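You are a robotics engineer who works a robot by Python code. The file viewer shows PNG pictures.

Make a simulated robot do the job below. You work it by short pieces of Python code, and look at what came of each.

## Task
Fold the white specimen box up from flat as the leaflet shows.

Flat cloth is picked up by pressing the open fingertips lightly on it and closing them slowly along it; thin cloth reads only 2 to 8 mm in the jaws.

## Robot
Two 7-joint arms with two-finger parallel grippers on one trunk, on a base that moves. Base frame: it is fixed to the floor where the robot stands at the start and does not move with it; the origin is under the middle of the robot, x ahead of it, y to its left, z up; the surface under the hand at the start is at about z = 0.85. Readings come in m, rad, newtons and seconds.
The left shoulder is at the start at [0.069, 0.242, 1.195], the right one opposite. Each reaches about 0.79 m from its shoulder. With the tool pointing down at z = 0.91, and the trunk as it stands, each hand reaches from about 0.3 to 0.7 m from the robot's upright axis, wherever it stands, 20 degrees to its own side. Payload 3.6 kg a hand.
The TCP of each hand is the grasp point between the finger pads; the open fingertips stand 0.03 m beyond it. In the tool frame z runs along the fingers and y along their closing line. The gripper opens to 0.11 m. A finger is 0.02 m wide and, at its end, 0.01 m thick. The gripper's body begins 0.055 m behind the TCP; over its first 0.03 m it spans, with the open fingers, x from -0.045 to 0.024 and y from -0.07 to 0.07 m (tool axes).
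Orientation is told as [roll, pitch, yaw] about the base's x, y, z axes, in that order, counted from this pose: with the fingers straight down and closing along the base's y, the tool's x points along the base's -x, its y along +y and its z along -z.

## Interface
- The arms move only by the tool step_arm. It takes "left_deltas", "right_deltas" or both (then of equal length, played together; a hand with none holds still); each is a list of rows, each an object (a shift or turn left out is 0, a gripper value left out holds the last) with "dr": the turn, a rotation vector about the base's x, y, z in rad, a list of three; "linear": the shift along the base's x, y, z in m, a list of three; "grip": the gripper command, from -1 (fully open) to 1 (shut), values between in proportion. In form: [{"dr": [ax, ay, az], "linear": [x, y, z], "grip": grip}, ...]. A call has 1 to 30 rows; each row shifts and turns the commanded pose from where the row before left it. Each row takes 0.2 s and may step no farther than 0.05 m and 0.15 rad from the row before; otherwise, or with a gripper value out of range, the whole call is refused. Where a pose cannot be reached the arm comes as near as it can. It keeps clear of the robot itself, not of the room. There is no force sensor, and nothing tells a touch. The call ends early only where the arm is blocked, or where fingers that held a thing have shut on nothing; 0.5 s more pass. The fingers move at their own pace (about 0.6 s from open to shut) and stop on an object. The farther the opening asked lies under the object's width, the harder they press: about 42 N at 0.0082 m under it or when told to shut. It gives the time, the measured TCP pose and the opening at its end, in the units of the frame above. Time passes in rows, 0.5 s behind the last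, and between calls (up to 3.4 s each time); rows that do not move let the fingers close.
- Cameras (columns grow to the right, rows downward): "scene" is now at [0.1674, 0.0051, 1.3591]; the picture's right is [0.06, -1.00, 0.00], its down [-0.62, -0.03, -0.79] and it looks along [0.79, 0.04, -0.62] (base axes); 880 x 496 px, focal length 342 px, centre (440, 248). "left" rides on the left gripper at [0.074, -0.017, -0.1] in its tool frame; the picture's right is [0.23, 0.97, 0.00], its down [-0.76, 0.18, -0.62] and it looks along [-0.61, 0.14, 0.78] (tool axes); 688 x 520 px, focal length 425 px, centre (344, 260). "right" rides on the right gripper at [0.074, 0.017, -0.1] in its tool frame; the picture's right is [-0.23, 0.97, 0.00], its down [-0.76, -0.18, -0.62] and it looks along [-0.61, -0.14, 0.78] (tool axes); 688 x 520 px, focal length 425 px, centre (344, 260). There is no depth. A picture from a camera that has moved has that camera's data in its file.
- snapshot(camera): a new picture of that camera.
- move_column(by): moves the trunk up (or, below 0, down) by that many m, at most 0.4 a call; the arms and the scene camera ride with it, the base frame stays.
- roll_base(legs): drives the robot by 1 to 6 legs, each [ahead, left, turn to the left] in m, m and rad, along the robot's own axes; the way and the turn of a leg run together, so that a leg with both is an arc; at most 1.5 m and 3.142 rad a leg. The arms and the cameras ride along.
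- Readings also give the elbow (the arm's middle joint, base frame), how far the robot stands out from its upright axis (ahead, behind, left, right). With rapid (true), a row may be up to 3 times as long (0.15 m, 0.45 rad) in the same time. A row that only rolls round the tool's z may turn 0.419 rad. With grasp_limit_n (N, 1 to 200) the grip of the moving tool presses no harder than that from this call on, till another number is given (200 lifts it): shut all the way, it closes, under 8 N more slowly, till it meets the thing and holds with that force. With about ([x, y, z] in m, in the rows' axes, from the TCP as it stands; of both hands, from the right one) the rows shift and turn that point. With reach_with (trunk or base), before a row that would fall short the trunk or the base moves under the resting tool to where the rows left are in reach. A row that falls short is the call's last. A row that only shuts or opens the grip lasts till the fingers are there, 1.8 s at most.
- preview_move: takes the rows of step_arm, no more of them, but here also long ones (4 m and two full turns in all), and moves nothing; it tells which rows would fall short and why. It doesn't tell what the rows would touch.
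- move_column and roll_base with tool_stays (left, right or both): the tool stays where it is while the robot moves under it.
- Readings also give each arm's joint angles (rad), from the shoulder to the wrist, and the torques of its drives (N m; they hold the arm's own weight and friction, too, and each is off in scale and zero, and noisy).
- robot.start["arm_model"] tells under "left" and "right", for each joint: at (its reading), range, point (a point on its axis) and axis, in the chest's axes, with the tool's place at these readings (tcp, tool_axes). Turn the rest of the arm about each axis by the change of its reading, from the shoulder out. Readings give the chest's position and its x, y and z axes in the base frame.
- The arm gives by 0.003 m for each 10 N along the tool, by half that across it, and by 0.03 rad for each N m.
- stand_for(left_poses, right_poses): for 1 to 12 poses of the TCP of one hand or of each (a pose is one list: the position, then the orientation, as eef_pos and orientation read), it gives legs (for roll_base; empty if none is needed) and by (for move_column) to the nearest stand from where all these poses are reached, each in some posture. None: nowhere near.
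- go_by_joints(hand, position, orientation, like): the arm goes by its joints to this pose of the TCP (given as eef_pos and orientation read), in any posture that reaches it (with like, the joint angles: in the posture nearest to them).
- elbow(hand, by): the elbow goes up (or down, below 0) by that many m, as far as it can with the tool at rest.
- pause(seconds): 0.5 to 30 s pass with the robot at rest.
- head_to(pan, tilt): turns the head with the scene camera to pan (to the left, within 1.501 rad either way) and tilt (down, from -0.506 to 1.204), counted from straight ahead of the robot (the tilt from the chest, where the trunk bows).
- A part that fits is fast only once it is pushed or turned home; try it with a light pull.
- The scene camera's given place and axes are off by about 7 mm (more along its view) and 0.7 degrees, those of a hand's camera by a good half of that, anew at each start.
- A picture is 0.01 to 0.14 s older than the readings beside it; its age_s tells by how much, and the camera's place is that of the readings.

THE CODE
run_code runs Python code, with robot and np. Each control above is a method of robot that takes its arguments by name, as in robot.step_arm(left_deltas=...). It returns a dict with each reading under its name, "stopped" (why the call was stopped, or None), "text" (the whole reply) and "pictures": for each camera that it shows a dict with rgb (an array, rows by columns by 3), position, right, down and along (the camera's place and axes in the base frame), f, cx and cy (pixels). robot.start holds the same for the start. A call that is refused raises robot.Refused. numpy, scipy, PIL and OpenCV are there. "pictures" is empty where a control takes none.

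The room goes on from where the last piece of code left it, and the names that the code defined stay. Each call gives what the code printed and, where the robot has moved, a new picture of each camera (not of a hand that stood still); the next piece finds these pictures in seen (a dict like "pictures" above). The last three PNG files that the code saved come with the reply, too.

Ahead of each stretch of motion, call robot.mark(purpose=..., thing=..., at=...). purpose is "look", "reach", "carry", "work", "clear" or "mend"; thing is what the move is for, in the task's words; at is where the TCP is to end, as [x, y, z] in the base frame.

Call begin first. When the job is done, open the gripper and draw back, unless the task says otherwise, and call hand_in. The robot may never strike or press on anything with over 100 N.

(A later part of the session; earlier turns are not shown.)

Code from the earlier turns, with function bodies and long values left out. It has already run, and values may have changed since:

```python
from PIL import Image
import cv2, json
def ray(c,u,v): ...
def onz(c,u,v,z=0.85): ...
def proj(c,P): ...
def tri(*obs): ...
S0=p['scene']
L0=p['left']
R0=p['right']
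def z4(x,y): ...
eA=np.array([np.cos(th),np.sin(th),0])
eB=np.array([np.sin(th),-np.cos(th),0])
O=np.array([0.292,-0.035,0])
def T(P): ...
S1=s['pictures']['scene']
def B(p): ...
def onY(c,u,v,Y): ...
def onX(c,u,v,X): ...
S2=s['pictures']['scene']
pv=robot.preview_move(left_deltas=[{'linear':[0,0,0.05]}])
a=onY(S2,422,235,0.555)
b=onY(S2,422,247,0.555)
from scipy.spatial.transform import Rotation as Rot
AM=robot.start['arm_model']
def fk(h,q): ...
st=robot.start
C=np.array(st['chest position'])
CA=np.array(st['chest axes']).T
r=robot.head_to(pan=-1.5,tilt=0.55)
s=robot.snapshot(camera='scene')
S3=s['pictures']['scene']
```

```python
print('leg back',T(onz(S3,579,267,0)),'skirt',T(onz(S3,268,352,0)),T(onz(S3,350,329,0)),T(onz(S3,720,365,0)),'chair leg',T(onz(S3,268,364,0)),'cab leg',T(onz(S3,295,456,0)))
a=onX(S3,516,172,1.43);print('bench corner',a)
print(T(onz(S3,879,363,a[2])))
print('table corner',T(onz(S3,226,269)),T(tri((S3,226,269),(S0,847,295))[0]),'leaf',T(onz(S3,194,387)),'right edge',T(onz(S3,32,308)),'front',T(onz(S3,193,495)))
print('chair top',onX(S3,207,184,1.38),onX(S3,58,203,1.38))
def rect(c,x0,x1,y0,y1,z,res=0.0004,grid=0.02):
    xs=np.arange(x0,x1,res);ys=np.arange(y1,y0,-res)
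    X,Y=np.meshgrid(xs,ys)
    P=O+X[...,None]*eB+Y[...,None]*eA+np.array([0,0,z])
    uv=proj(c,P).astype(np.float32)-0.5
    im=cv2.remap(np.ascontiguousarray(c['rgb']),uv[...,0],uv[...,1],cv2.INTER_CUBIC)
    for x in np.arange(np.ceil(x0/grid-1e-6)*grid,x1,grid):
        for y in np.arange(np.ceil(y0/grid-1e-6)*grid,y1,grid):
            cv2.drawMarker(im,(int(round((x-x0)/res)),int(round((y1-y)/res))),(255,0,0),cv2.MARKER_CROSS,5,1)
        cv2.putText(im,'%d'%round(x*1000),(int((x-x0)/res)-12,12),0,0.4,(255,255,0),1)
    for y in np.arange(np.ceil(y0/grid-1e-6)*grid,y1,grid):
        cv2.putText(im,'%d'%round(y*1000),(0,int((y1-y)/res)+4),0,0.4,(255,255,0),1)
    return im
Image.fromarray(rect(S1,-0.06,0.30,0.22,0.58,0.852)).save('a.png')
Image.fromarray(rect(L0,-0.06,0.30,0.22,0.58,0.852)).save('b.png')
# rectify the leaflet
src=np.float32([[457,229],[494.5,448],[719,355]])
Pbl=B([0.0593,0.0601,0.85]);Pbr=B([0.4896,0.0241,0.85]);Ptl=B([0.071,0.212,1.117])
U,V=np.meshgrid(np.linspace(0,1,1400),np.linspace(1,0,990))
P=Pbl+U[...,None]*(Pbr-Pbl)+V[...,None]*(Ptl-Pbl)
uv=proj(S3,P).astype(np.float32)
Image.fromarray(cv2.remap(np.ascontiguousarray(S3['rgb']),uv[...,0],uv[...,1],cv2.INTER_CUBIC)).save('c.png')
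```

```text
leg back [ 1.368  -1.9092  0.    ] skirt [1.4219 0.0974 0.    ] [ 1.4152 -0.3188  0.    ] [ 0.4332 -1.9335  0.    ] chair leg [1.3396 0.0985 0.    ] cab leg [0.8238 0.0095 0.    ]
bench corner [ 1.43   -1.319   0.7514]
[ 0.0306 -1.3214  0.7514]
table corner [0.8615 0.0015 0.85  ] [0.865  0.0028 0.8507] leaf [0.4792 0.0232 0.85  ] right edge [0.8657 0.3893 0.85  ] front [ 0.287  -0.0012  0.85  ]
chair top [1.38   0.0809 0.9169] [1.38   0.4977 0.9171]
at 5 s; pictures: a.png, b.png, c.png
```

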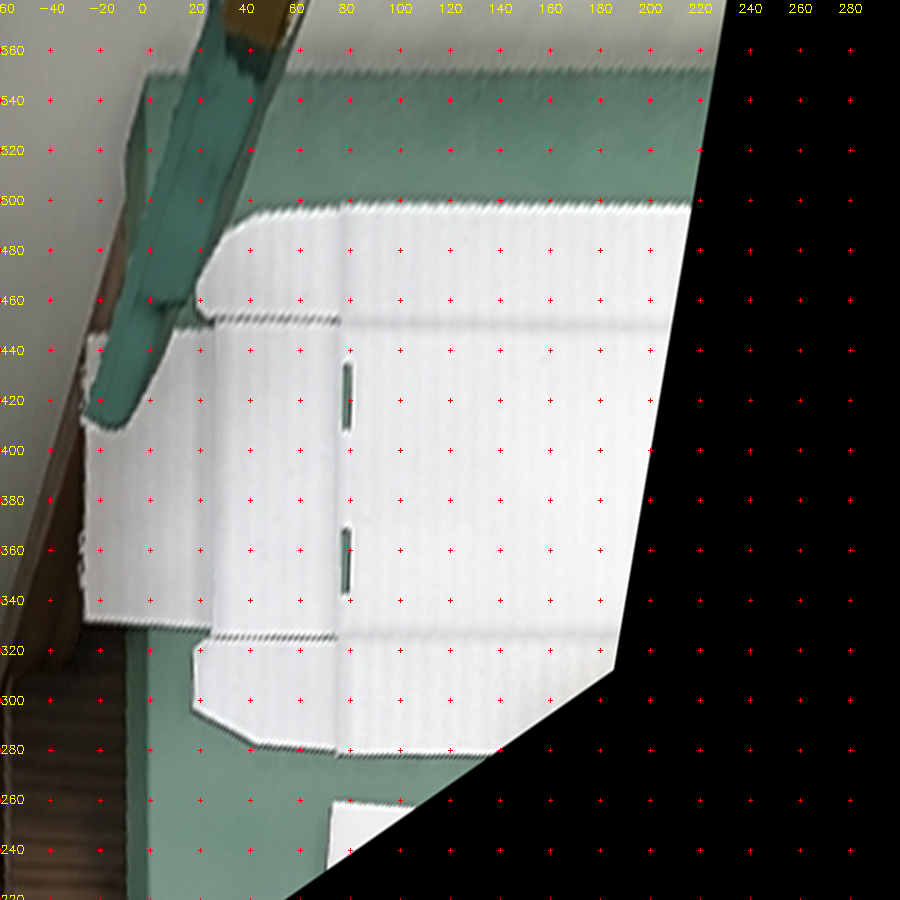

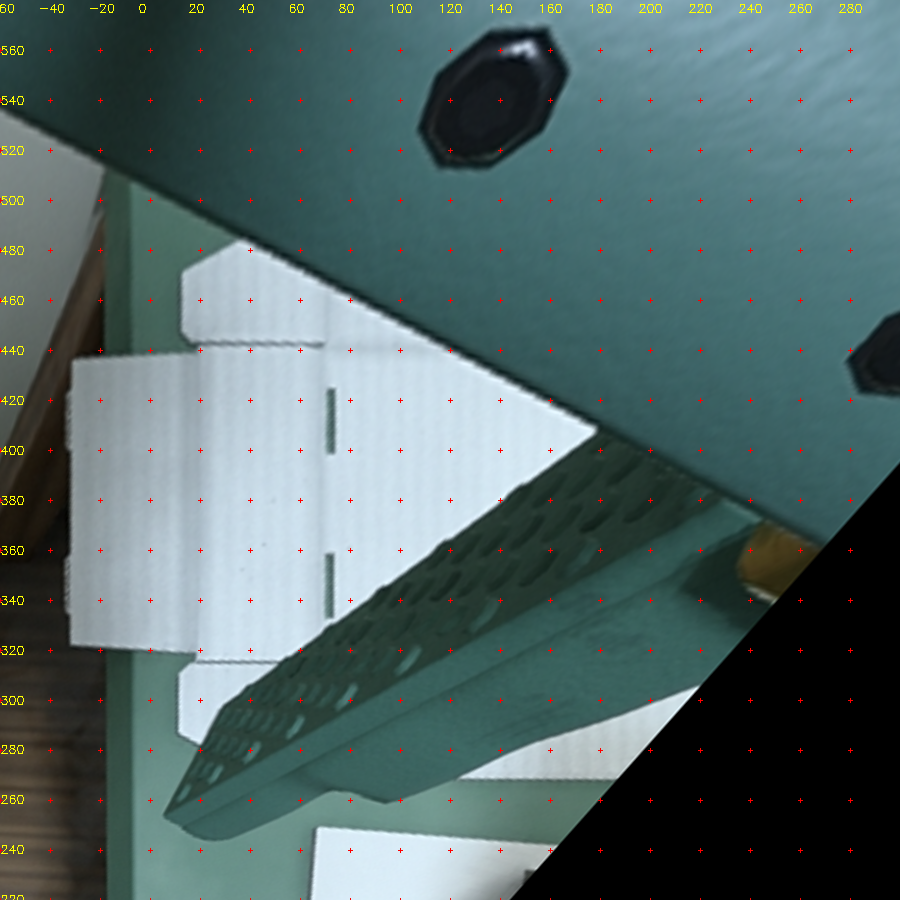

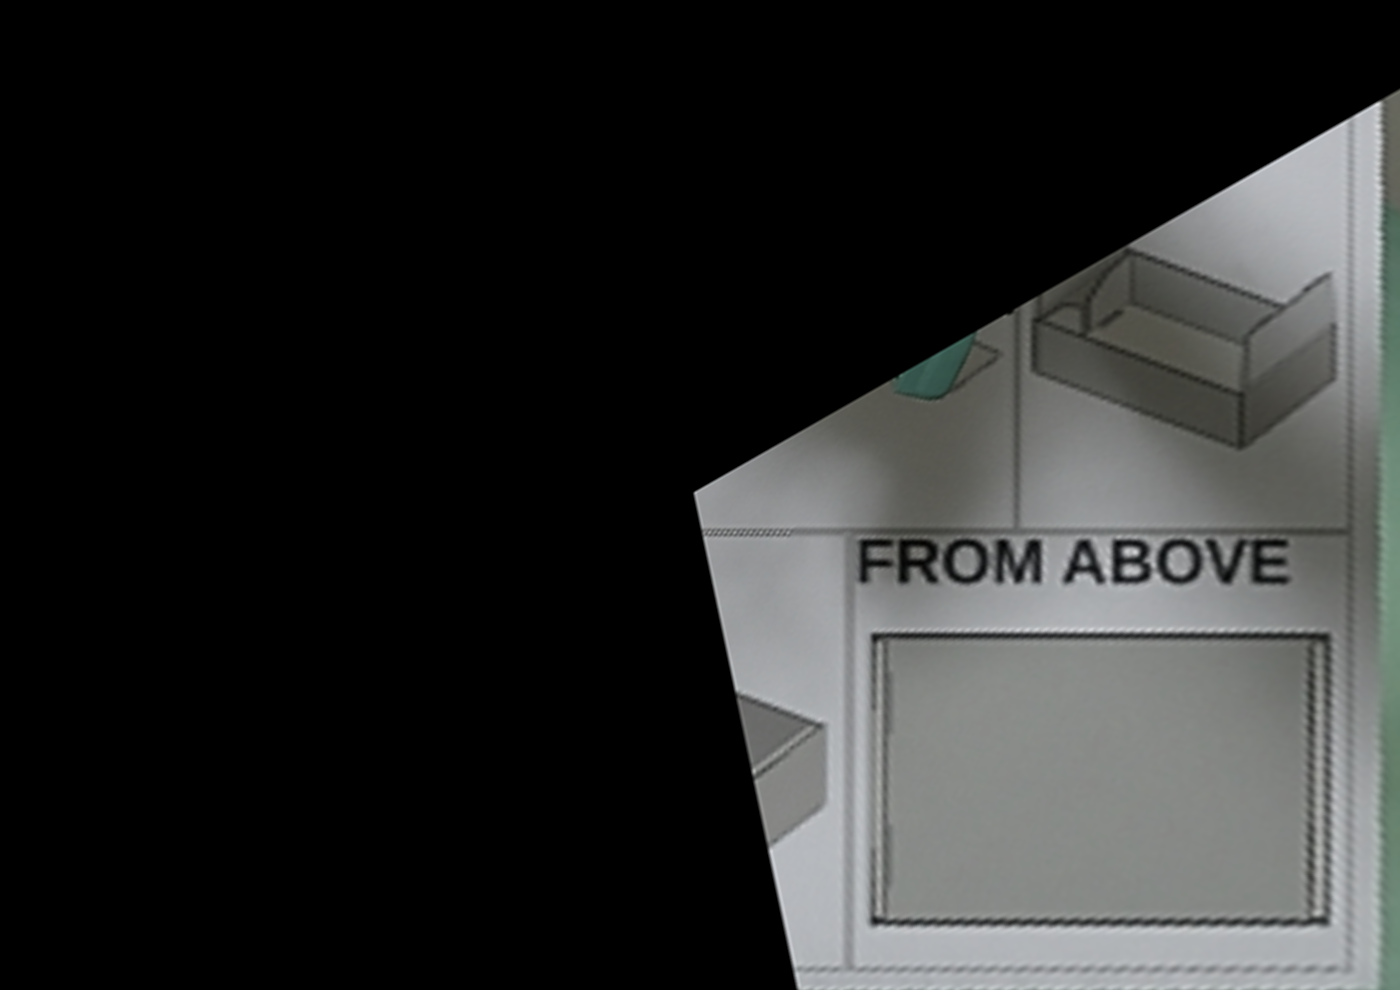

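```python
M=np.stack([eB,eA,[0,0,1]],1)
RD=np.diag([-1.,1,-1])
def rx(d):return Rot.from_euler('x',d,degrees=True).as_matrix()
def ry(d):return Rot.from_euler('y',d,degrees=True).as_matrix()
def rz(d):return Rot.from_euler('z',d,degrees=True).as_matrix()
def ori(psi,tilt=0,roll=0): return rz(psi)@ry(-tilt)@RD@rz(roll)   # in table frame
def pose(r,h): return T(r[h+'_eef_pos']),M.T@Rot.from_euler('xyz',r[h+'_orientation']).as_matrix()@RD
def tip(P,R): return (np.array(P,float)-0.03*R[:,2],R)
last=r
cmd={h:pose(r,h) for h in('left','right')}
def interp(a,b,n):
    rv=Rot.from_matrix(b[1]@a[1].T).as_rotvec()
    return [(a[0]+(b[0]-a[0])*k/n,Rot.from_rotvec(rv*k/n).as_matrix()@a[1]) for k in range(1,n+1)]
def path(a,wps,dl=0.04,da=0.13):
    out=[]
    for w in wps:
        d=w[2] if len(w)>2 else dl
        n=int(max(1,np.ceil(np.linalg.norm(w[0]-a[0])/d-1e-6),np.ceil(Rot.from_matrix(w[1]@a[1].T).magnitude()/da-1e-6)))
        out+=interp(a,w,n);a=w
    return out
def rows(a,ps,grip=None):
    out=[]
    for i,b in enumerate(ps):
        d={'linear':(M@(b[0]-a[0])).tolist(),'dr':(M@Rot.from_matrix(b[1]@a[1].T).as_rotvec()).tolist()}
        if grip and i in grip: d['grip']=float(np.clip(1-2*grip[i]/0.11,-1,1))
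        out.append(d);a=b
    return out
def chestT(r): return T(r['chest position']),M.T@np.array(r['chest axes']).T
def ik(h,q,P,R,ch):
    c,A=ch;Pc=A.T@(P-c);Rc=A.T@R;q=np.array(q,float);rg=np.array(AM[h]['range'])
    for it in range(60):
        p_,R_,pts,axs=fk(h,q)
        e=np.r_[Pc-p_,0.3*Rot.from_matrix(Rc@R_.T).as_rotvec()]
        if np.linalg.norm(e)<2e-4:break
        J=np.vstack([np.cross(axs,p_-pts).T,0.3*axs.T])
        q=np.clip(q+np.clip(J.T@np.linalg.solve(J@J.T+1e-4*np.eye(6),e),-.2,.2),rg[:,0],rg[:,1])
    return q,np.linalg.norm(e)
def boxd(P,lo,hi): return np.linalg.norm(np.maximum(np.maximum(np.array(lo)-P,P-np.array(hi)),0),axis=-1)
_l0=np.array([0.058,0.058,0.85]);_lu=np.array([0.485,0.022,0.85])-_l0;_lv=np.array([0.071,0.212,1.12])-_l0
def leafd(P):
    a=np.clip((P-_l0)@_lu/(_lu@_lu),0,1);b=np.clip((P-_l0)@_lv/(_lv@_lv),0,1)
    return np.linalg.norm(P-_l0-a[:,None]*_lu-b[:,None]*_lv,axis=1)
def handsph(h,P,R,op=0.05):
    S=[]
    w=max(0.065,op/2+0.022)
    for x in np.linspace(-0.04,0.019,4):
        for y in np.linspace(-w+.005,w-.005,7):
            for z in(-0.06,-0.08,-0.10): S.append([x,y,z,0.006])
    S+=[[0,0,-0.125,0.048],[0,0,-0.155,0.048],[0,0,-0.19,0.068],[0.083,-0.019 if h=='left' else 0.019,-0.112,0.026]]
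    S=np.array(S);S[:,:3]=P+S[:,:3]@R.T;return S
def armsph(h,q,ch,op=0.05):
    c,A=ch;p_,R_,pts,axs=fk(h,q);pts=c+pts@A.T
    S=[np.r_[pts[1]+(pts[3]-pts[1])*t,0.06] for t in np.linspace(0,1,8)]+[np.r_[pts[3]+(pts[5]-pts[3])*t,0.048] for t in np.linspace(0,1,10)]
    return np.vstack([S,handsph(h,c+A@p_,A@R_,op)]),pts
def clear(S):
    P=S[:,:3];r_=S[:,3]
    return dict(leaf=(leafd(P)-r_).min(),table=(boxd(P,[0,0,0],[0.866,0.55,0.85])-r_).min(),wall=min((0.535-P[:,1]-r_).min(),(boxd(P,[-.33,.49,1],[-.18,.56,1.04])-r_).min(),(1.42-P[:,0]-r_).min()),shelf=(boxd(P,[0.01,.333,1.335],[1.2,.56,1.7])-r_).min())
def sim(h,ps,r=None,ch=None,q=None,every=3,op=0.05):
    r=r or last;ch=ch or chestT(r);q=r[h+'_joint angles'] if q is None else q
    for i,b in enumerate(ps):
        q,e=ik(h,q,b[0],b[1],ch)
        if i%every==0 or i==len(ps)-1 or e>1e-3:
            S,pts=armsph(h,q,ch,op);print(i,np.round(q,2),'err %.4f'%e,'elb',np.round(pts[3],2),{k:round(float(v),3) for k,v in clear(S).items()})
    return q
Rd=ori(42,35)
p1=path(cmd['left'],[tip([0.04,0.35,0.96],ori(45,25)),tip([0.155,0.375,0.875],Rd),tip([0.155,0.375,0.855],Rd),tip([0.03,0.375,0.855],Rd)])
q=sim('left',p1)
print(robot.preview_move(left_deltas=rows(cmd['left'],p1))['text'])
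for roll in(90,-90):
    Rg=ori(72,90,roll);print(roll,'cam side',Rg[:,0])
    w=[tip([0.0,0.34,0.89],ori(45,40,roll*.1)),tip([-0.06,0.25,0.86],Rg),tip([-0.028,0.34,0.852],Rg),tip([-0.028,0.34,1.16],Rg)]
    p2=path(p1[-1],w)
    sim('left',p2,q=q)
    print(robot.preview_move(left_deltas=rows(cmd['left'],p1+w))['text'])
for c,h in((L0,'left'),(R0,'right')):
    P,R=pose(robot.start,h)
    print(h,[np.round(proj(c,B(P+R@np.array([x,y,0.03]))),1) for y in(-.055,.055) for x in(.01,-.01)])
def crop(c,x0,y0,x1,y1,k=8,g=10):
    im=np.array(Image.fromarray(c['rgb']).crop((x0,y0,x1,y1)).resize(((x1-x0)*k,(y1-y0)*k),Image.BICUBIC))
    for x in range(-(-x0//g)*g,x1,g):
        cv2.putText(im,str(x),((x-x0)*k-10,12),0,0.4,(255,255,0),1)
        for y in range(-(-y0//g)*g,y1,g): cv2.drawMarker(im,((x-x0)*k,(y-y0)*k),(255,0,0),cv2.MARKER_CROSS,4,1)
    for y in range(-(-y0//g)*g,y1,g): cv2.putText(im,str(y),(0,(y-y0)*k+4),0,0.4,(255,255,0),1)
    return im
def save(n,*ims):
    H=max(i.shape[0] for i in ims)
    Image.fromarray(np.hstack([np.pad(i,((0,H-i.shape[0]),(0,4),(0,0))) for i in ims])).save(n)
save('a.png',crop(L0,110,110,200,210),crop(L0,470,190,560,290))
save('b.png',crop(R0,140,180,230,280),crop(R0,500,105,590,205))
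```

```text
0 [ 1.78  0.76 -1.47  1.94  2.29 -2.03  1.81] err 0.0000 elb [-0.41  0.24  1.22] {'leaf': 0.112, 'table': 0.274, 'wall': 0.195, 'shelf': 0.11}
3 [ 1.55  0.57 -1.35  1.71  1.83 -1.86  1.5 ] err 0.0000 elb [-0.35  0.24  1.16] {'leaf': 0.069, 'table': 0.215, 'wall': 0.169, 'shelf': 0.1}
6 [ 1.4   0.36 -1.28  1.4   1.41 -1.56  1.15] err 0.0000 elb [-0.29  0.23  1.11] {'leaf': 0.038, 'table': 0.151, 'wall': 0.134, 'shelf': 0.139}
9 [ 1.32  0.08 -1.3   0.94  1.12 -1.16  0.89] err 0.0001 elb [-0.21  0.19  1.08] {'leaf': 0.033, 'table': 0.068, 'wall': 0.122, 'shelf': 0.215}
12 [ 1.24  0.31 -1.32  1.24  1.09 -1.18  0.97] err 0.0000 elb [-0.28  0.21  1.06] {'leaf': 0.063, 'table': 0.048, 'wall': 0.122, 'shelf': 0.235}
14 [ 1.2   0.51 -1.31  1.47  1.09 -1.2   1.01] err 0.0000 elb [-0.34  0.22  1.06] {'leaf': 0.105, 'table': 0.062, 'wall': 0.122, 'shelf': 0.244}
every row is in reach
90 cam side [-0.9511  0.309  -0.    ]
0 [ 1.19  0.59 -1.32  1.65  1.03 -1.25  1.08] err 0.0000 elb [-0.37  0.22  1.06] {'leaf': 0.104, 'table': 0.073, 'wall': 0.144, 'shelf': 0.242}
3 [ 1.15  0.64 -1.4   1.9   0.79 -1.5   1.22] err 0.0000 elb [-0.38  0.21  1.06] {'leaf': 0.09, 'table': 0.064, 'wall': 0.195, 'shelf': 0.276}
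6 [ 1.09  0.59 -1.54  1.97  0.53 -1.78  1.27] err 0.0000 elb [-0.37  0.2   1.04] {'leaf': 0.086, 'table': 0.04, 'wall': 0.231, 'shelf': 0.339}
9 [ 1.02  0.53 -1.69  1.95  0.29 -2.03  1.26] err 0.0000 elb [-0.36  0.19  1.01] {'leaf': 0.098, 'table': 0.011, 'wall': 0.245, 'shelf': 0.386}
12 [ 0.96  0.48 -1.85  1.86  0.08 -2.23  1.23] err 0.0000 elb [-0.36  0.17  0.99] {'leaf': 0.112, 'table': 0.034, 'wall': 0.26, 'shelf': 0.433}
15 [ 1.07  0.44 -1.95  1.65  0.05 -2.08  1.21] err 0.0000 elb [-0.33  0.19  1.01] {'leaf': 0.101, 'table': 0.022, 'wall': 0.243, 'shelf': 0.433}
18 [ 1.23  0.51 -1.9   1.81  0.15 -2.05  1.09] err 0.0000 elb [-0.34  0.21  1.05] {'leaf': 0.092, 'table': 0.02, 'wall': 0.217, 'shelf': 0.353}
21 [ 1.39  0.6  -1.74  2.08  0.35 -2.13  0.9 ] err 0.0000 elb [-0.36  0.23  1.1 ] {'leaf': 0.089, 'table': 0.13, 'wall': 0.206, 'shelf': 0.243}
24 [ 1.55  0.62 -1.53  2.21  0.63 -2.19  0.74] err 0.0000 elb [-0.36  0.24  1.15] {'leaf': 0.088, 'table': 0.245, 'wall': 0.213, 'shelf': 0.143}
every row is in reach
-90 cam side [ 0.9511 -0.309  -0.    ]
0 [ 1.17  0.59 -1.28  1.65  1.03 -1.27  1.22] err 0.0000 elb [-0.37  0.22  1.06] {'leaf': 0.105, 'table': 0.078, 'wall': 0.144, 'shelf': 0.242}
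3 [ 0.99  0.7  -1.2   1.91  0.72 -1.24  1.65] err 0.0000 elb [-0.41  0.19  1.03] {'leaf': 0.116, 'table': 0.088, 'wall': 0.172, 'shelf': 0.283}
6 [ 0.73  0.7  -1.09  2.    0.28 -1.13  2.02] err 0.0000 elb [-0.44  0.15  0.99] {'leaf': 0.118, 'table': 0.064, 'wall': 0.205, 'shelf': 0.344}
9 [ 0.45  0.62 -0.96  2.01 -0.19 -1.06  2.39] err 0.0000 elb [-0.44  0.1   0.95] {'leaf': 0.101, 'table': 0.043, 'wall': 0.252, 'shelf': 0.375}
12 [ 0.22  0.47 -0.84  1.96 -0.66 -1.02  2.8 ] err 0.0000 elb [-0.44  0.03  0.91] {'leaf': 0.08, 'table': 0.025, 'wall': 0.285, 'shelf': 0.406}
15 [-0.17 -0.1  -0.35  1.86 -1.52 -0.48  3.  ] err 0.0126 elb [-0.34 -0.15  0.89] {'leaf': 0.064, 'table': 0.011, 'wall': 0.312, 'shelf': 0.443}
16 [-0.16 -0.05 -0.42  1.82 -1.57 -0.66  3.  ] err 0.0936 elb [-0.35 -0.14  0.89] {'leaf': 0.06, 'table': -0.003, 'wall': 0.329, 'shelf': 0.446}
17 [-0.08 -0.09 -0.37  1.74 -1.57 -0.6   3.  ] err 0.0871 elb [-0.33 -0.12  0.89] {'leaf': 0.062, 'table': -0.013, 'wall': 0.303, 'shelf': 0.436}
18 [ 0.01 -0.11 -0.32  1.66 -1.57 -0.56  3.  ] err 0.0858 elb [-0.32 -0.1   0.88] {'leaf': 0.074, 'table': -0.024, 'wall': 0.279, 'shelf': 0.429}
19 [ 0.11 -0.11 -0.29  1.55 -1.57 -0.54  3.  ] err 0.0910 elb [-0.3  -0.07  0.89] {'leaf': 0.093, 'table': -0.026, 'wall': 0.257, 'shelf': 0.422}
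21 [ 0.08 -0.22 -0.23  1.81 -1.12 -0.48  2.66] err 0.0000 elb [-0.28 -0.09  0.89] {'leaf': 0.054, 'table': 0.036, 'wall': 0.234, 'shelf': 0.353}
24 [ 0.22 -0.22 -0.31  2.08 -0.58 -0.85  2.24] err 0.0000 elb [-0.26 -0.06  0.9 ] {'leaf': 0.035, 'table': 0.134, 'wall': 0.233, 'shelf': 0.244}
27 [ 0.47 -0.34 -0.29  2.21 -0.33 -1.22  2.04] err 0.0000 elb [-0.19 -0.01  0.93] {'leaf': 0.067, 'table': 0.149, 'wall': 0.241, 'shelf': 0.144}
left hand would fall short: row 17, 18 (row 17: joint 7 at its end (1 is at the shoulder); short by 0.009 m and 0.14 rad; another posture of the arm reaches the last pose; with reach_with the robot looks for a place from which the rows are in reach)
left [array([180.8, 133.6]), array([181.2, 187.5]), array([497.8, 200.8]), array([474.7, 244.7])]
right [array([183.6, 200.2]), array([207.5, 244.9]), array([505.6, 131.5]), array([505.3, 186.6])]
at 5 s; pictures: scene, a.png, b.png
```

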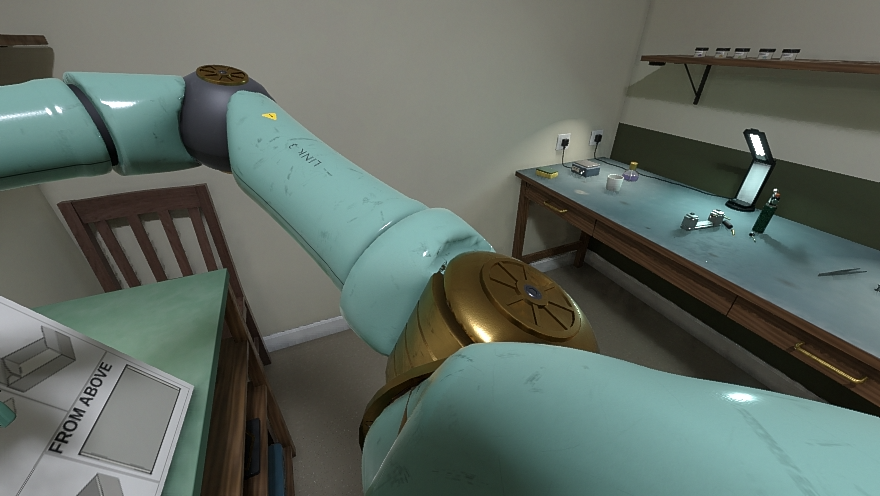

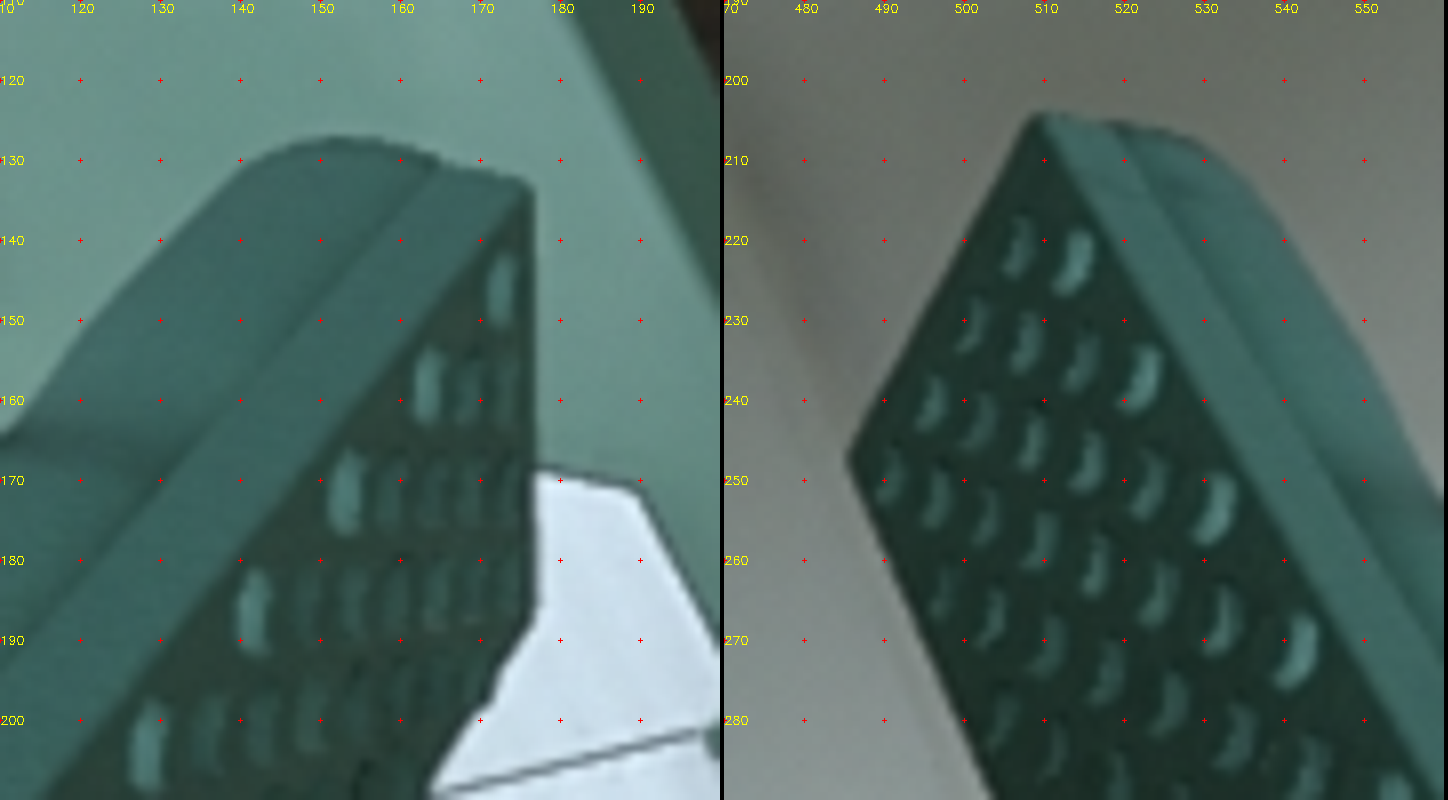

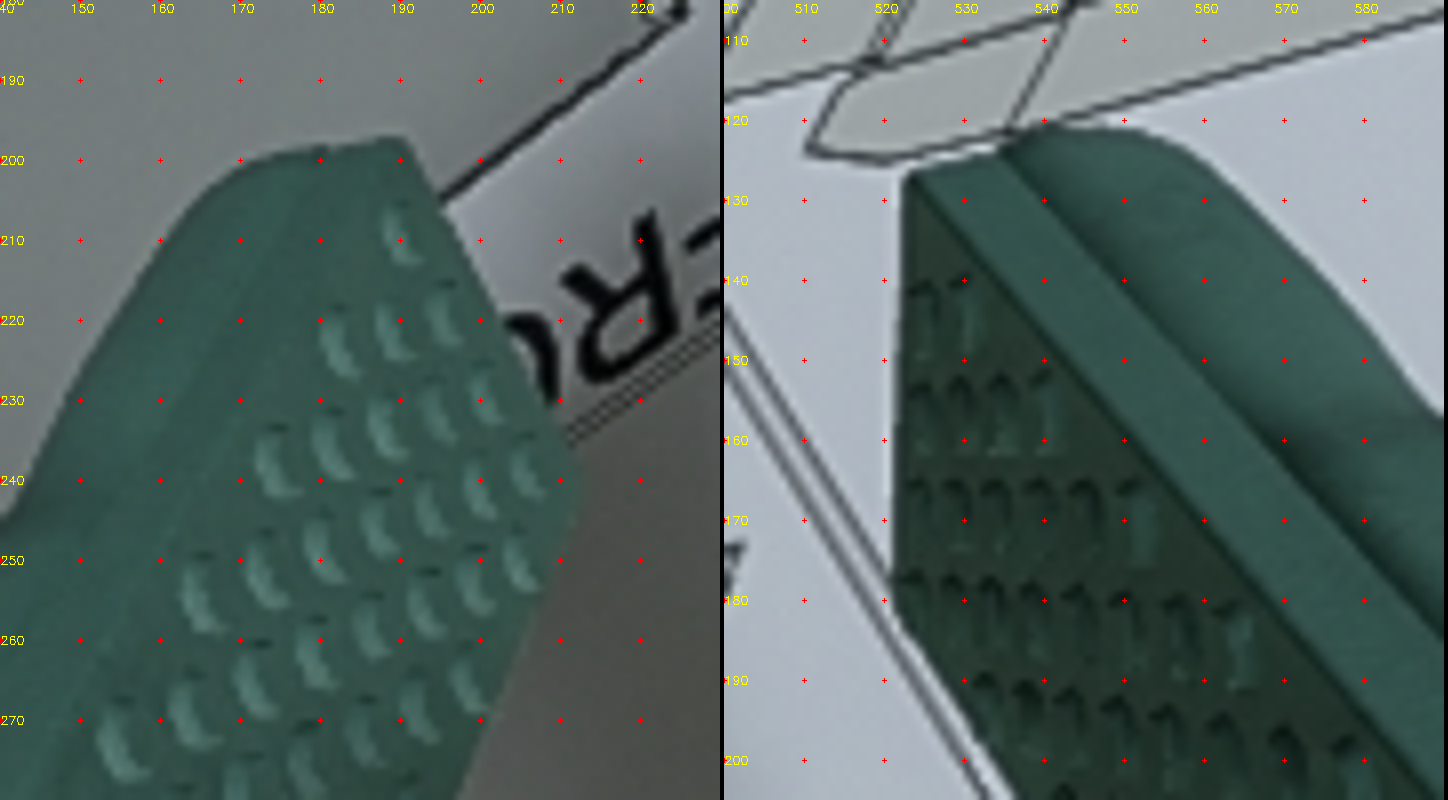

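```python
SH={}
for n,c,rr,k in(('S0',S0,st,'scene'),('L0',L0,st,'left'),('R0',R0,st,'right'),('S1',S1,st,'scene'),('S3',S3,st,'scene')): SH[n]=dict(c,cam=k,r=rr)
def snap(tag,cams=('scene','left','right')):
    for k in cams:
        s=robot.snapshot(camera=k);SH[k[0].upper()+str(tag)]=dict(s['pictures'][k],cam=k,r=last)
def report(r=None,hs=('left','right')):
    r=r or last;ch=chestT(r)
    print('t',r['t'],'stopped',r['stopped'],'chest',ch[0])
    for h in hs:
        P,R=pose(r,h);S,pts=armsph(h,r[h+'_joint angles'],ch,r[h+'_opening'])
        print(h,'tip',P+0.03*R[:,2],'dev mm',np.round(1000*(P-cmd[h][0]),1),'rot',np.round(Rot.from_matrix(R@cmd[h][1].T).as_rotvec(),3),'op',r[h+'_opening'])
        print('   q',r[h+'_joint angles'],'tq',r[h+'_joint torques'],'elb',np.round(pts[3],2),{k:round(float(v),3) for k,v in clear(S).items()})
def go(L=None,R=None,gl=None,gr=None,**kw):
    global last
    n=max(len(L or []),len(R or []));a={};full={}
    for h,ps,g in(('left',L,gl),('right',R,gr)):
        if ps:
            ps=list(ps)+[ps[-1]]*(n-len(ps));full[h]=ps;a[h+'_deltas']=rows(cmd[h],ps,g)
    assert n<=30,n
    t=robot.preview_move(**a)['text']
    if 'every row is in reach' not in t: raise RuntimeError(t)
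    last=robot.step_arm(**a,**kw)
    for h in full: cmd[h]=(np.array(full[h][-1][0]),full[h][-1][1])
    report(hs=list(full))
    if last['stopped']:
        print(last['text'])
        for h in full: cmd[h]=pose(last,h)
        raise RuntimeError('stopped')
def mark(pu,th,P): robot.mark(purpose=pu,thing=th,at=[float(x) for x in B(P)])
Rd=ori(38,33)
mark('reach','white specimen box',tip([0.155,0.385,0.857],Rd)[0])
last=robot.head_to(pan=0.3,tilt=0.68)
go(L=path(cmd['left'],[tip([0.05,0.35,0.965],ori(44,24))]),gl={0:0.05})
snap(4,('scene','left'))
```

```text
t 10.2 stopped None chest [-0.1443 -0.197   1.1973]
left tip [0.0506 0.35   0.9676] dev mm [ 0.5 -0.   2.6] rot [ 0.002 -0.003  0.002] op 0.0501
   q [1.487, 0.412, -1.319, 1.463, 1.576, -1.653, 1.204] tq [21.82, -0.06, 10.42, 2.89, -0.1, 0.12, -0.02] elb [-0.3   0.24  1.14] {'leaf': 0.056, 'table': 0.186, 'wall': 0.138, 'shelf': 0.106}
at 10 s; pictures: scene, left
```

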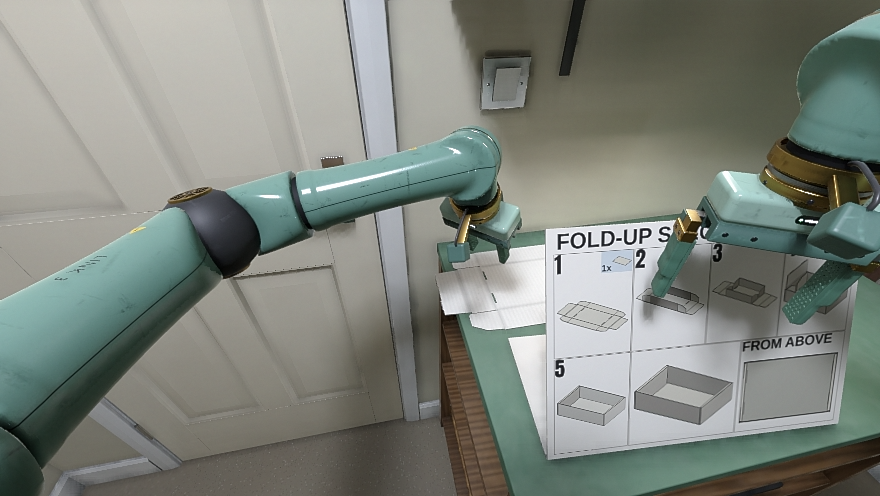

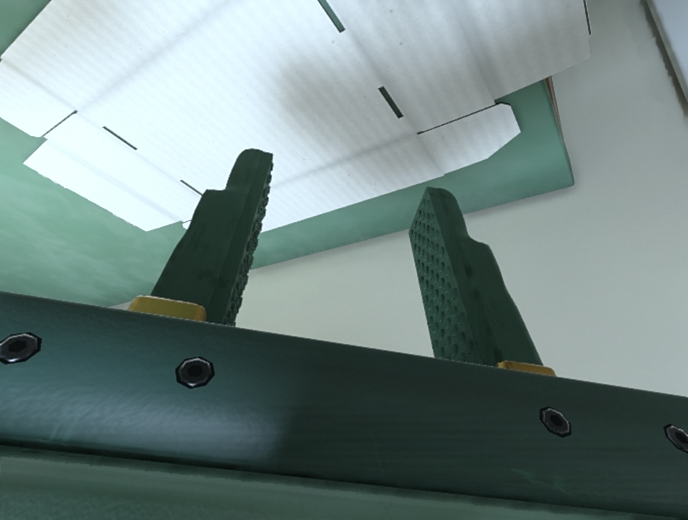

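```python
s=robot.snapshot(camera='left');print(s.keys(),s['text'])
L4=SH['L4'];S4=SH['S4']
def camR(c): return np.stack([c['right'],c['down'],c['along']],1)
for c,rr,h in((L0,st,'left'),(last['pictures']['left'],last,'left'),(L4,last,'left'),(s['pictures']['left'],last,'left'),(R0,st,'right')) if last['pictures'] else ((L0,st,'left'),(L4,last,'left'),(s['pictures']['left'],last,'left'),(R0,st,'right')):
    P,R=pose(rr,h);print(R.T@(T(c['position'])-P),(R.T@M.T@camR(c)).T.ravel())
SH['L4']=L4=dict(s['pictures']['left'],cam='left',r=last)
save('a.png',crop(L4,300,0,620,200,5))
save('b.png',crop(L4,0,40,300,250,5))
save('c.png',crop(L0,90,130,320,340,6))
```

```text
dict_keys(['stopped', 'text', 'taken', 'pictures']) taken
[ 0.0739 -0.016  -0.1017] [ 0.2253  0.9743  0.001  -0.7608  0.1766 -0.6245 -0.6086  0.1399  0.781 ]
[ 0.074  -0.0166 -0.1011] [ 0.2256  0.9742  0.0004 -0.7622  0.1768 -0.6227 -0.6067  0.1402  0.7824]
[ 0.074  -0.0166 -0.1011] [ 0.2256  0.9742  0.0004 -0.7622  0.1768 -0.6227 -0.6067  0.1402  0.7824]
[ 0.0716  0.0171 -0.1001] [-0.2258  0.9741  0.0003 -0.7635 -0.1768 -0.6211 -0.6051 -0.1406  0.7836]
at 10 s; pictures: a.png, b.png, c.png
```

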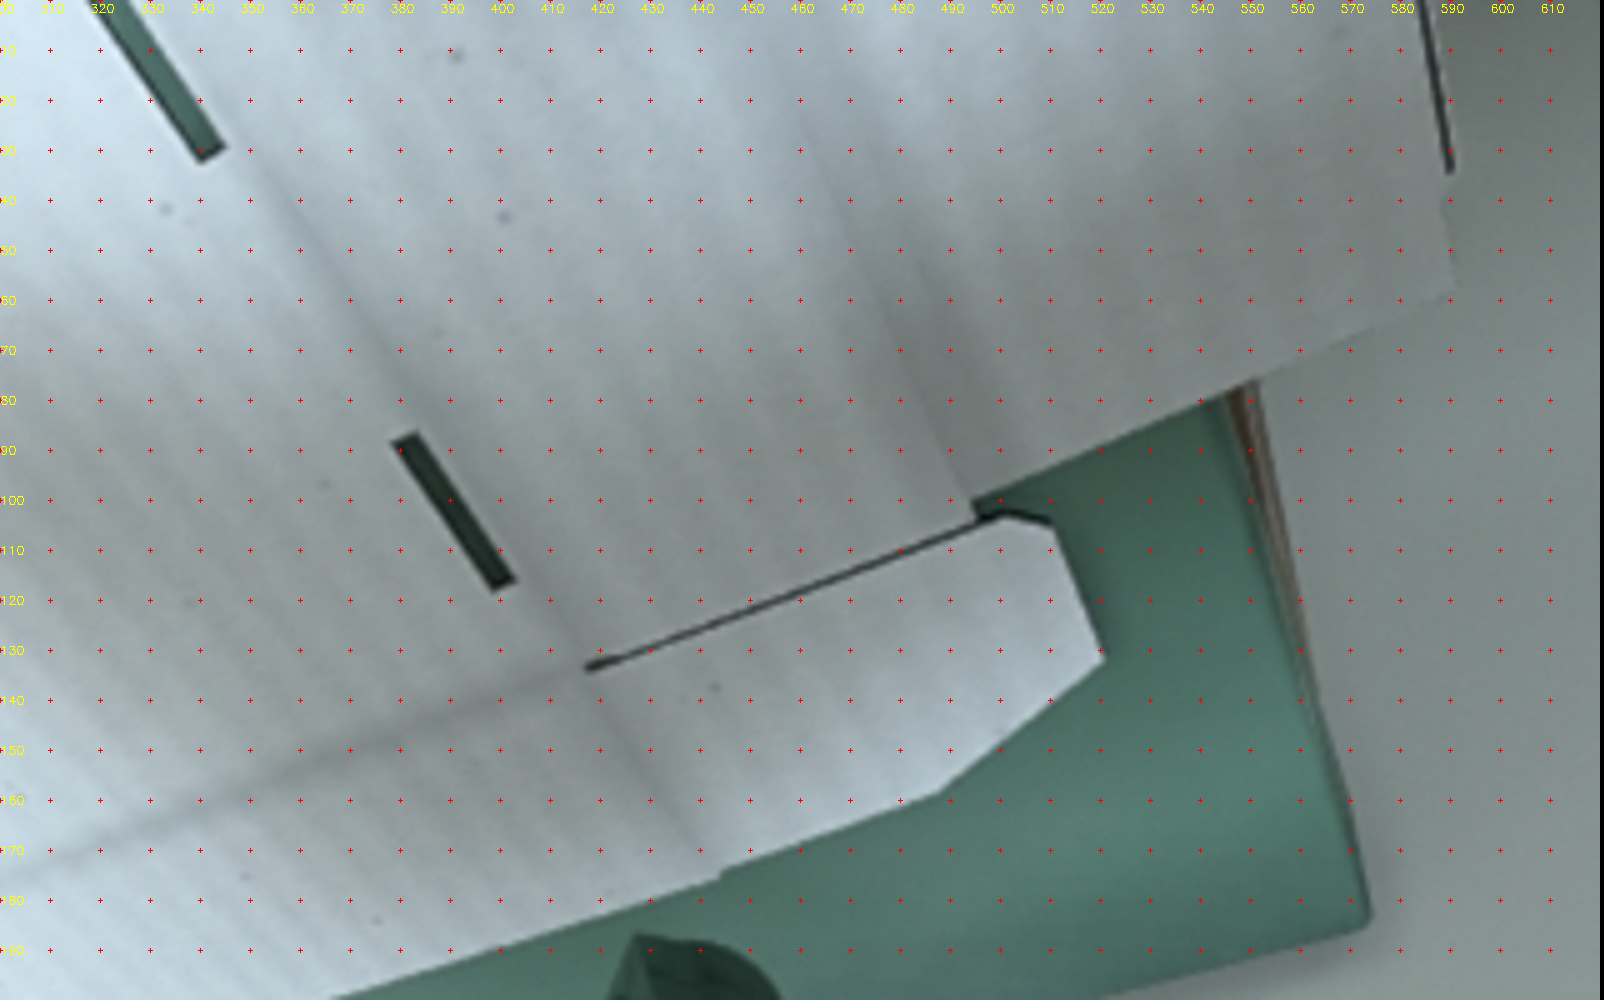

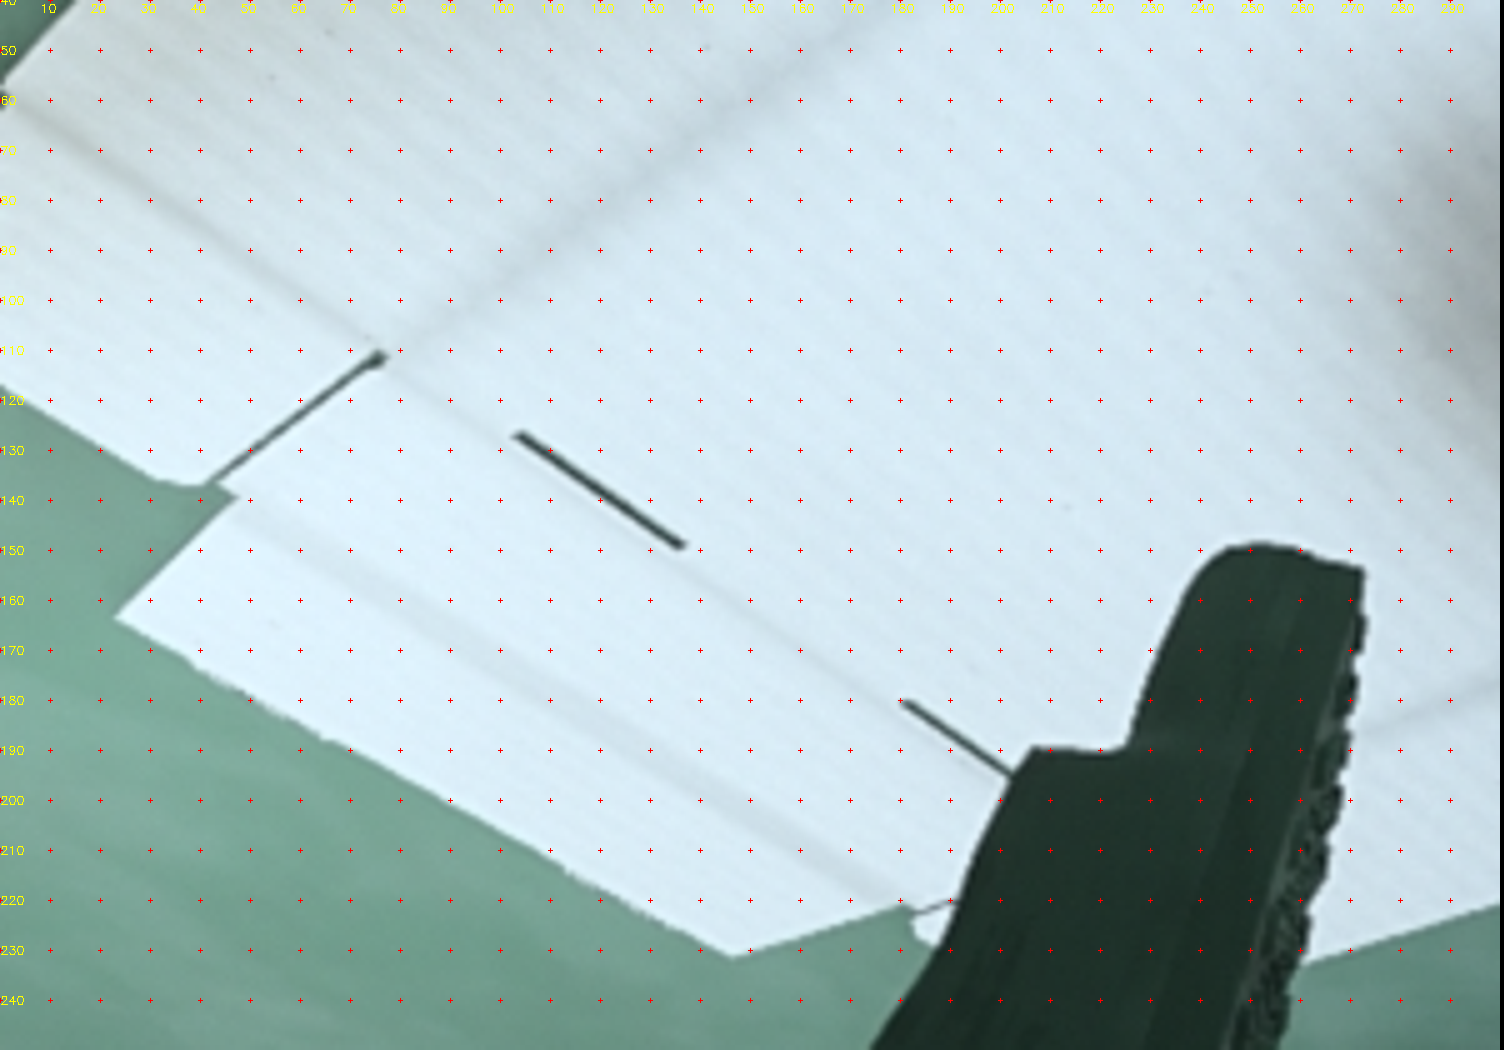

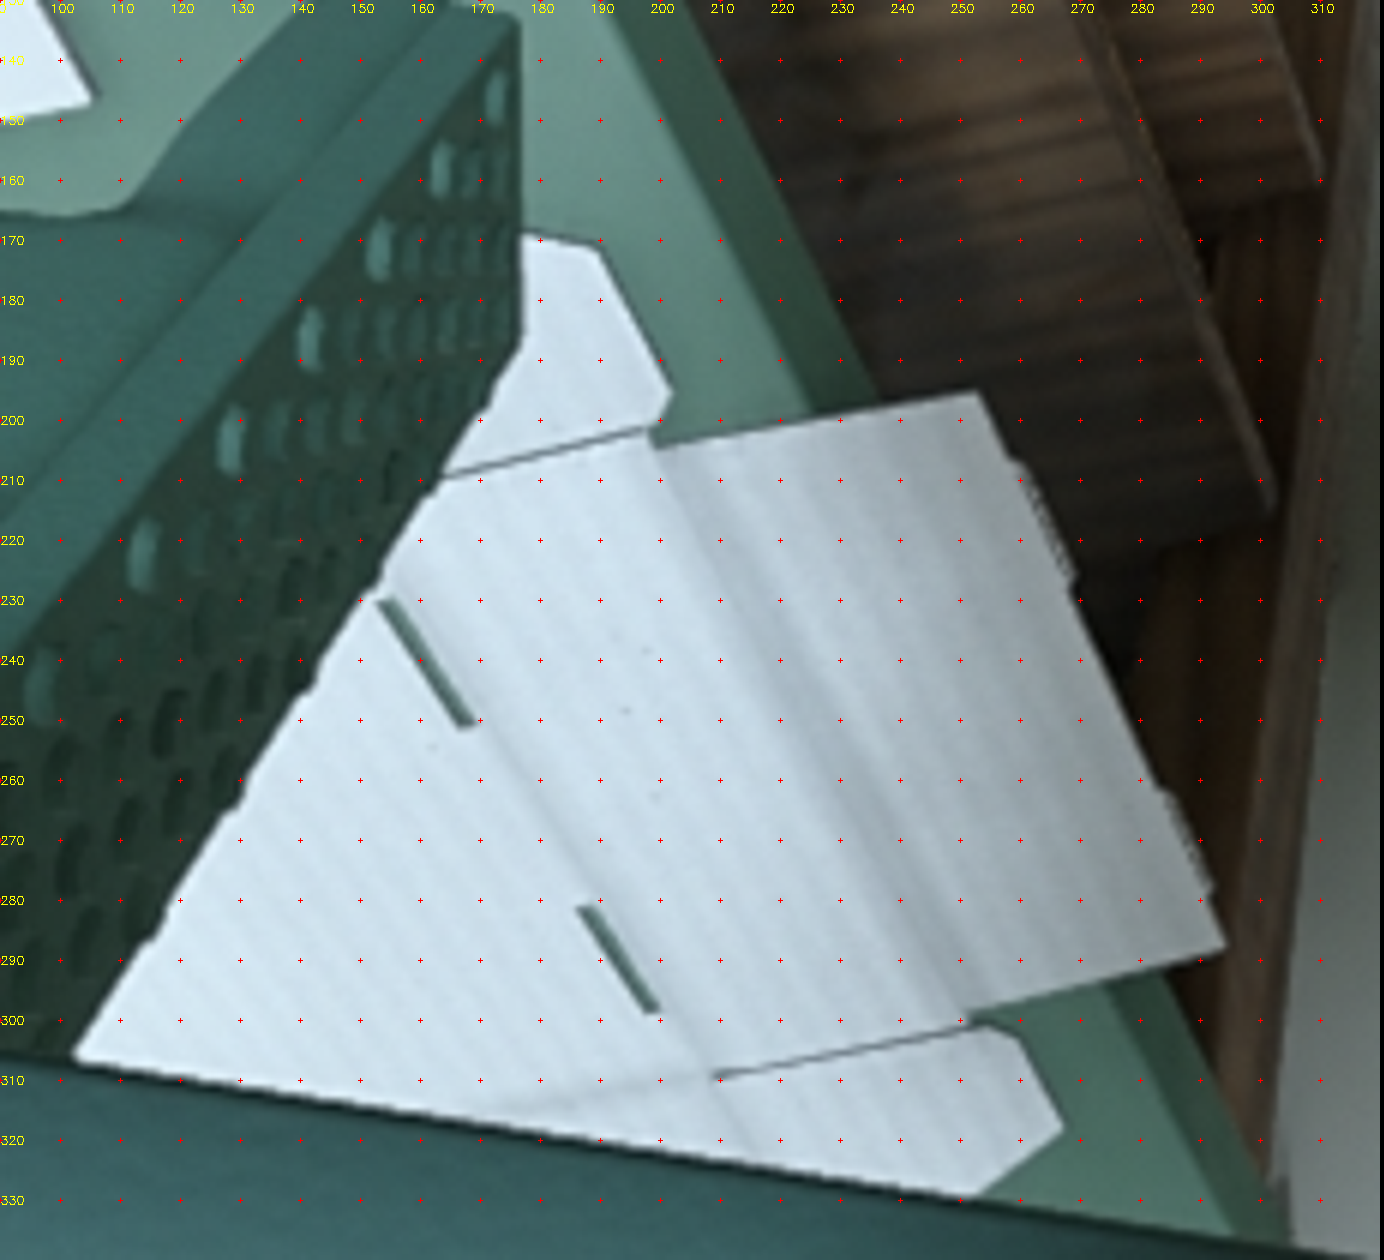

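```python
from scipy.optimize import least_squares
def fkpose(r,h):
    c,A=chestT(r);p_,R_,_,_=fk(h,r[h+'_joint angles']);U,_,Vt=np.linalg.svd(A@R_);return c+A@p_,U@Vt
for rr in(st,r,last): print(pose(rr,'left')[0],fkpose(rr,'left')[0],pose(rr,'right')[0],fkpose(rr,'right')[0])
def orth(A): U,_,Vt=np.linalg.svd(A);return U@Vt
MNT={'left':(np.array([0.074,-0.017,-0.1]),orth(np.array([[0.2256,0.9742,0],[-0.7622,0.1766,-0.6227],[-0.6067,0.1404,0.7824]]).T)),
     'right':(np.array([0.074,0.017,-0.1]),orth(np.array([[-0.2256,0.9742,0],[-0.7622,-0.1766,-0.6227],[-0.6067,-0.1404,0.7824]]).T))}
def campose_tool(c):
    t,Rm=MNT[c['cam']];R=orth(M.T@camR(c))@Rm.T;return T(c['position'])-R@t,R
def best(c):
    h=c['cam'];e=[pose(c['r'],h),fkpose(c['r'],h),campose_tool(c)]
    return .25*e[0][0]+.5*e[1][0]+.25*e[2][0],orth(sum(x[1] for x in e))
print([campose_tool(SH[k])[0] for k in('L0','L4','R0')])
CAL={k:np.zeros(6) for k in('left','right','scene')}
def camT(c,cal=None):
    d=(cal or CAL)[c['cam']]
    if 'nom' not in c:
        if c['cam']=='scene': c['nom']=(T(c['position']),orth(M.T@camR(c)))
        else:
            P,R=best(c);t,Rm=MNT[c['cam']];c['nom']=(P+R@t,R@Rm);c['tool']=(P,R)
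    o,Rc=c['nom'];return o+Rc@d[:3],Rc@Rot.from_rotvec(d[3:]).as_matrix()
def prj(c,P,cal=None):
    o,Rc=camT(c,cal);d=(np.array(P)-o)@Rc
    return np.stack([c['cx']+c['f']*d[...,0]/d[...,2],c['cy']+c['f']*d[...,1]/d[...,2]],-1)
def rayT(c,u,v):
    o,Rc=camT(c);d=Rc@np.array([(u-c['cx'])/c['f'],(v-c['cy'])/c['f'],1]);return o,d/np.linalg.norm(d)
def atz(c,u,v,z):
    o,d=rayT(c,u,v);return o+d*(z-o[2])/d[2]
def triT(*obs):
    A=np.zeros((3,3));b=np.zeros(3);R=[]
    for c,u,v in obs:
        o,d=rayT(SH[c],u,v);Q=np.eye(3)-np.outer(d,d);A+=Q;b+=Q@o;R.append((o,Q))
    P=np.linalg.solve(A,b);return P,[round(float(np.linalg.norm(Q@(P-o))),4) for o,Q in R]
PT=[[('L0',168,251.2),('L4',343,30.8)],[('L0',187.5,281),('L4',380.7,87.2)],[('L0',198.7,299),('L4',401,117.5)],[('L0',208.7,309.3),('L4',417,133.3)],
[('L0',251,298.7),('L4',494,99.5)],[('L0',259.7,303),('L4',510.5,105.8)],[('L0',267.3,318),('L4',521,132)],[('L0',294.3,287.7),('L4',591.5,58)],
[('L0',194.3,248.3),('L4',391.3,11)],[('L0',199.3,263),('L4',400.7,43.2)],[('L0',162,254.5),('L4',333.3,41.8)]]
FT=[('L0',1,-1,176.5,133),('L0',-1,-1,177,187),('L0',1,1,509,204),('L0',-1,1,485.2,247.3),('R0',1,-1,190.2,197),('R0',-1,-1,213,241),('R0',1,1,522.5,126.5),('R0',-1,1,521,181),('L4',1,-1,273,153.5),('L4',1,1,427.5,186.5)]
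def bundle():
    for k in SH: camT(SH[k])
    X0=np.array([triT(*o)[0] for o in PT]);ks=sorted({o[0] for pt in PT for o in pt})
    def f(x):
        cal=dict(left=x[:6],right=x[6:12],scene=x[12:18]);g=x[18:21];dp=dict(zip(ks,x[21:21+3*len(ks)].reshape(-1,3)));X=x[21+3*len(ks):].reshape(-1,3);res=[]
        for pt,P in zip(PT,X):
            for k,u,v in pt: res+=list((prj(SH[k],P+dp[k],cal)-[u,v])/0.6)
        for k,sx,sy,u,v in FT:
            c=SH[k];P,R=c['tool'];res+=list((prj(c,P+R@np.array([sx*(.01+g[0]),sy*(c['r'][c['cam']+'_opening']/2+g[1]),.03+g[2]]),cal)-[u,v])/0.7)
        sg=np.array([.0025,.0025,.004,.006,.006,.006])
        return np.r_[res,x[:6]/sg,x[6:12]/sg,x[12:18]/sg/1.8,g/[.0005,.001,.001],x[21:21+3*len(ks)]/0.0007]
    s=least_squares(f,np.r_[CAL['left'],CAL['right'],CAL['scene'],np.zeros(3+3*len(ks)),X0.ravel()],x_scale=0.001,loss='soft_l1',f_scale=2)
    x=s.x;CAL.update(left=x[:6],right=x[6:12],scene=x[12:18]);print(CAL,'g',x[18:21],'rms',np.sqrt(np.mean(s.fun**2)),'max',np.abs(s.fun).max());return x[21+3*len(ks):].reshape(-1,3)
print(bundle())
def rect(c,x0,x1,y0,y1,z,res=0.0004,grid=0.02):
    X,Y=np.meshgrid(np.arange(x0,x1,res),np.arange(y1,y0,-res))
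    uv=prj(c,np.stack([X,Y,X*0+z],-1)).astype(np.float32)-0.5
    im=cv2.remap(np.ascontiguousarray(c['rgb']),uv[...,0],uv[...,1],cv2.INTER_CUBIC)
    for x in np.arange(np.ceil(x0/grid-1e-6)*grid,x1,grid):
        for y in np.arange(np.ceil(y0/grid-1e-6)*grid,y1,grid):
            cv2.drawMarker(im,(int(round((x-x0)/res)),int(round((y1-y)/res))),(255,0,0),cv2.MARKER_CROSS,5,1)
        cv2.putText(im,'%d'%round(x*1000),(int((x-x0)/res)-12,12),0,0.4,(255,255,0),1)
    for y in np.arange(np.ceil(y0/grid-1e-6)*grid,y1,grid): cv2.putText(im,'%d'%round(y*1000),(0,int((y1-y)/res)+4),0,0.4,(255,255,0),1)
    return im
save('a.png',rect(L4,-0.06,0.42,0.24,0.58,0.851,0.0003))
```

```text
[-0.1381  0.2327  1.079 ] [-0.1385  0.2318  1.0803] [0.2106 0.0933 1.1098] [0.2111 0.0929 1.1105]
[-0.1381  0.2327  1.079 ] [-0.1385  0.2318  1.0803] [0.2106 0.0933 1.1098] [0.2111 0.0929 1.1105]
[0.0418 0.3415 0.995 ] [0.041  0.3399 0.9955] [0.2106 0.0933 1.11  ] [0.2112 0.093  1.1105]
[array([-0.1388,  0.2334,  1.0809]), array([0.0412, 0.3414, 0.996 ]), array([0.2115, 0.0953, 1.1097])]
{'left': array([-0.0008,  0.0004,  0.0037, -0.0002,  0.0015, -0.0007]), 'right': array([-0.0026,  0.0025,  0.0028, -0.0017, -0.0022, -0.0015]), 'scene': array([-0.,  0., -0.,  0.,  0., -0.])} g [-0.0003  0.001   0.    ] rms 0.2688648190426521 max 1.0563237622000703
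[[ 0.0704  0.358   0.852 ]
 [ 0.0712  0.3981  0.8512]
 [ 0.0706  0.4226  0.8529]
 [ 0.0685  0.4408  0.8512]
 [ 0.0187  0.4385  0.8502]
 [ 0.0116  0.4461  0.8516]
 [ 0.0114  0.4682  0.8531]
 [-0.0314  0.4343  0.8521]
 [ 0.0447  0.3617  0.8514]
 [ 0.0487  0.3794  0.851 ]
 [ 0.0787  0.3609  0.8511]]
at 10 s; pictures: a.png
```

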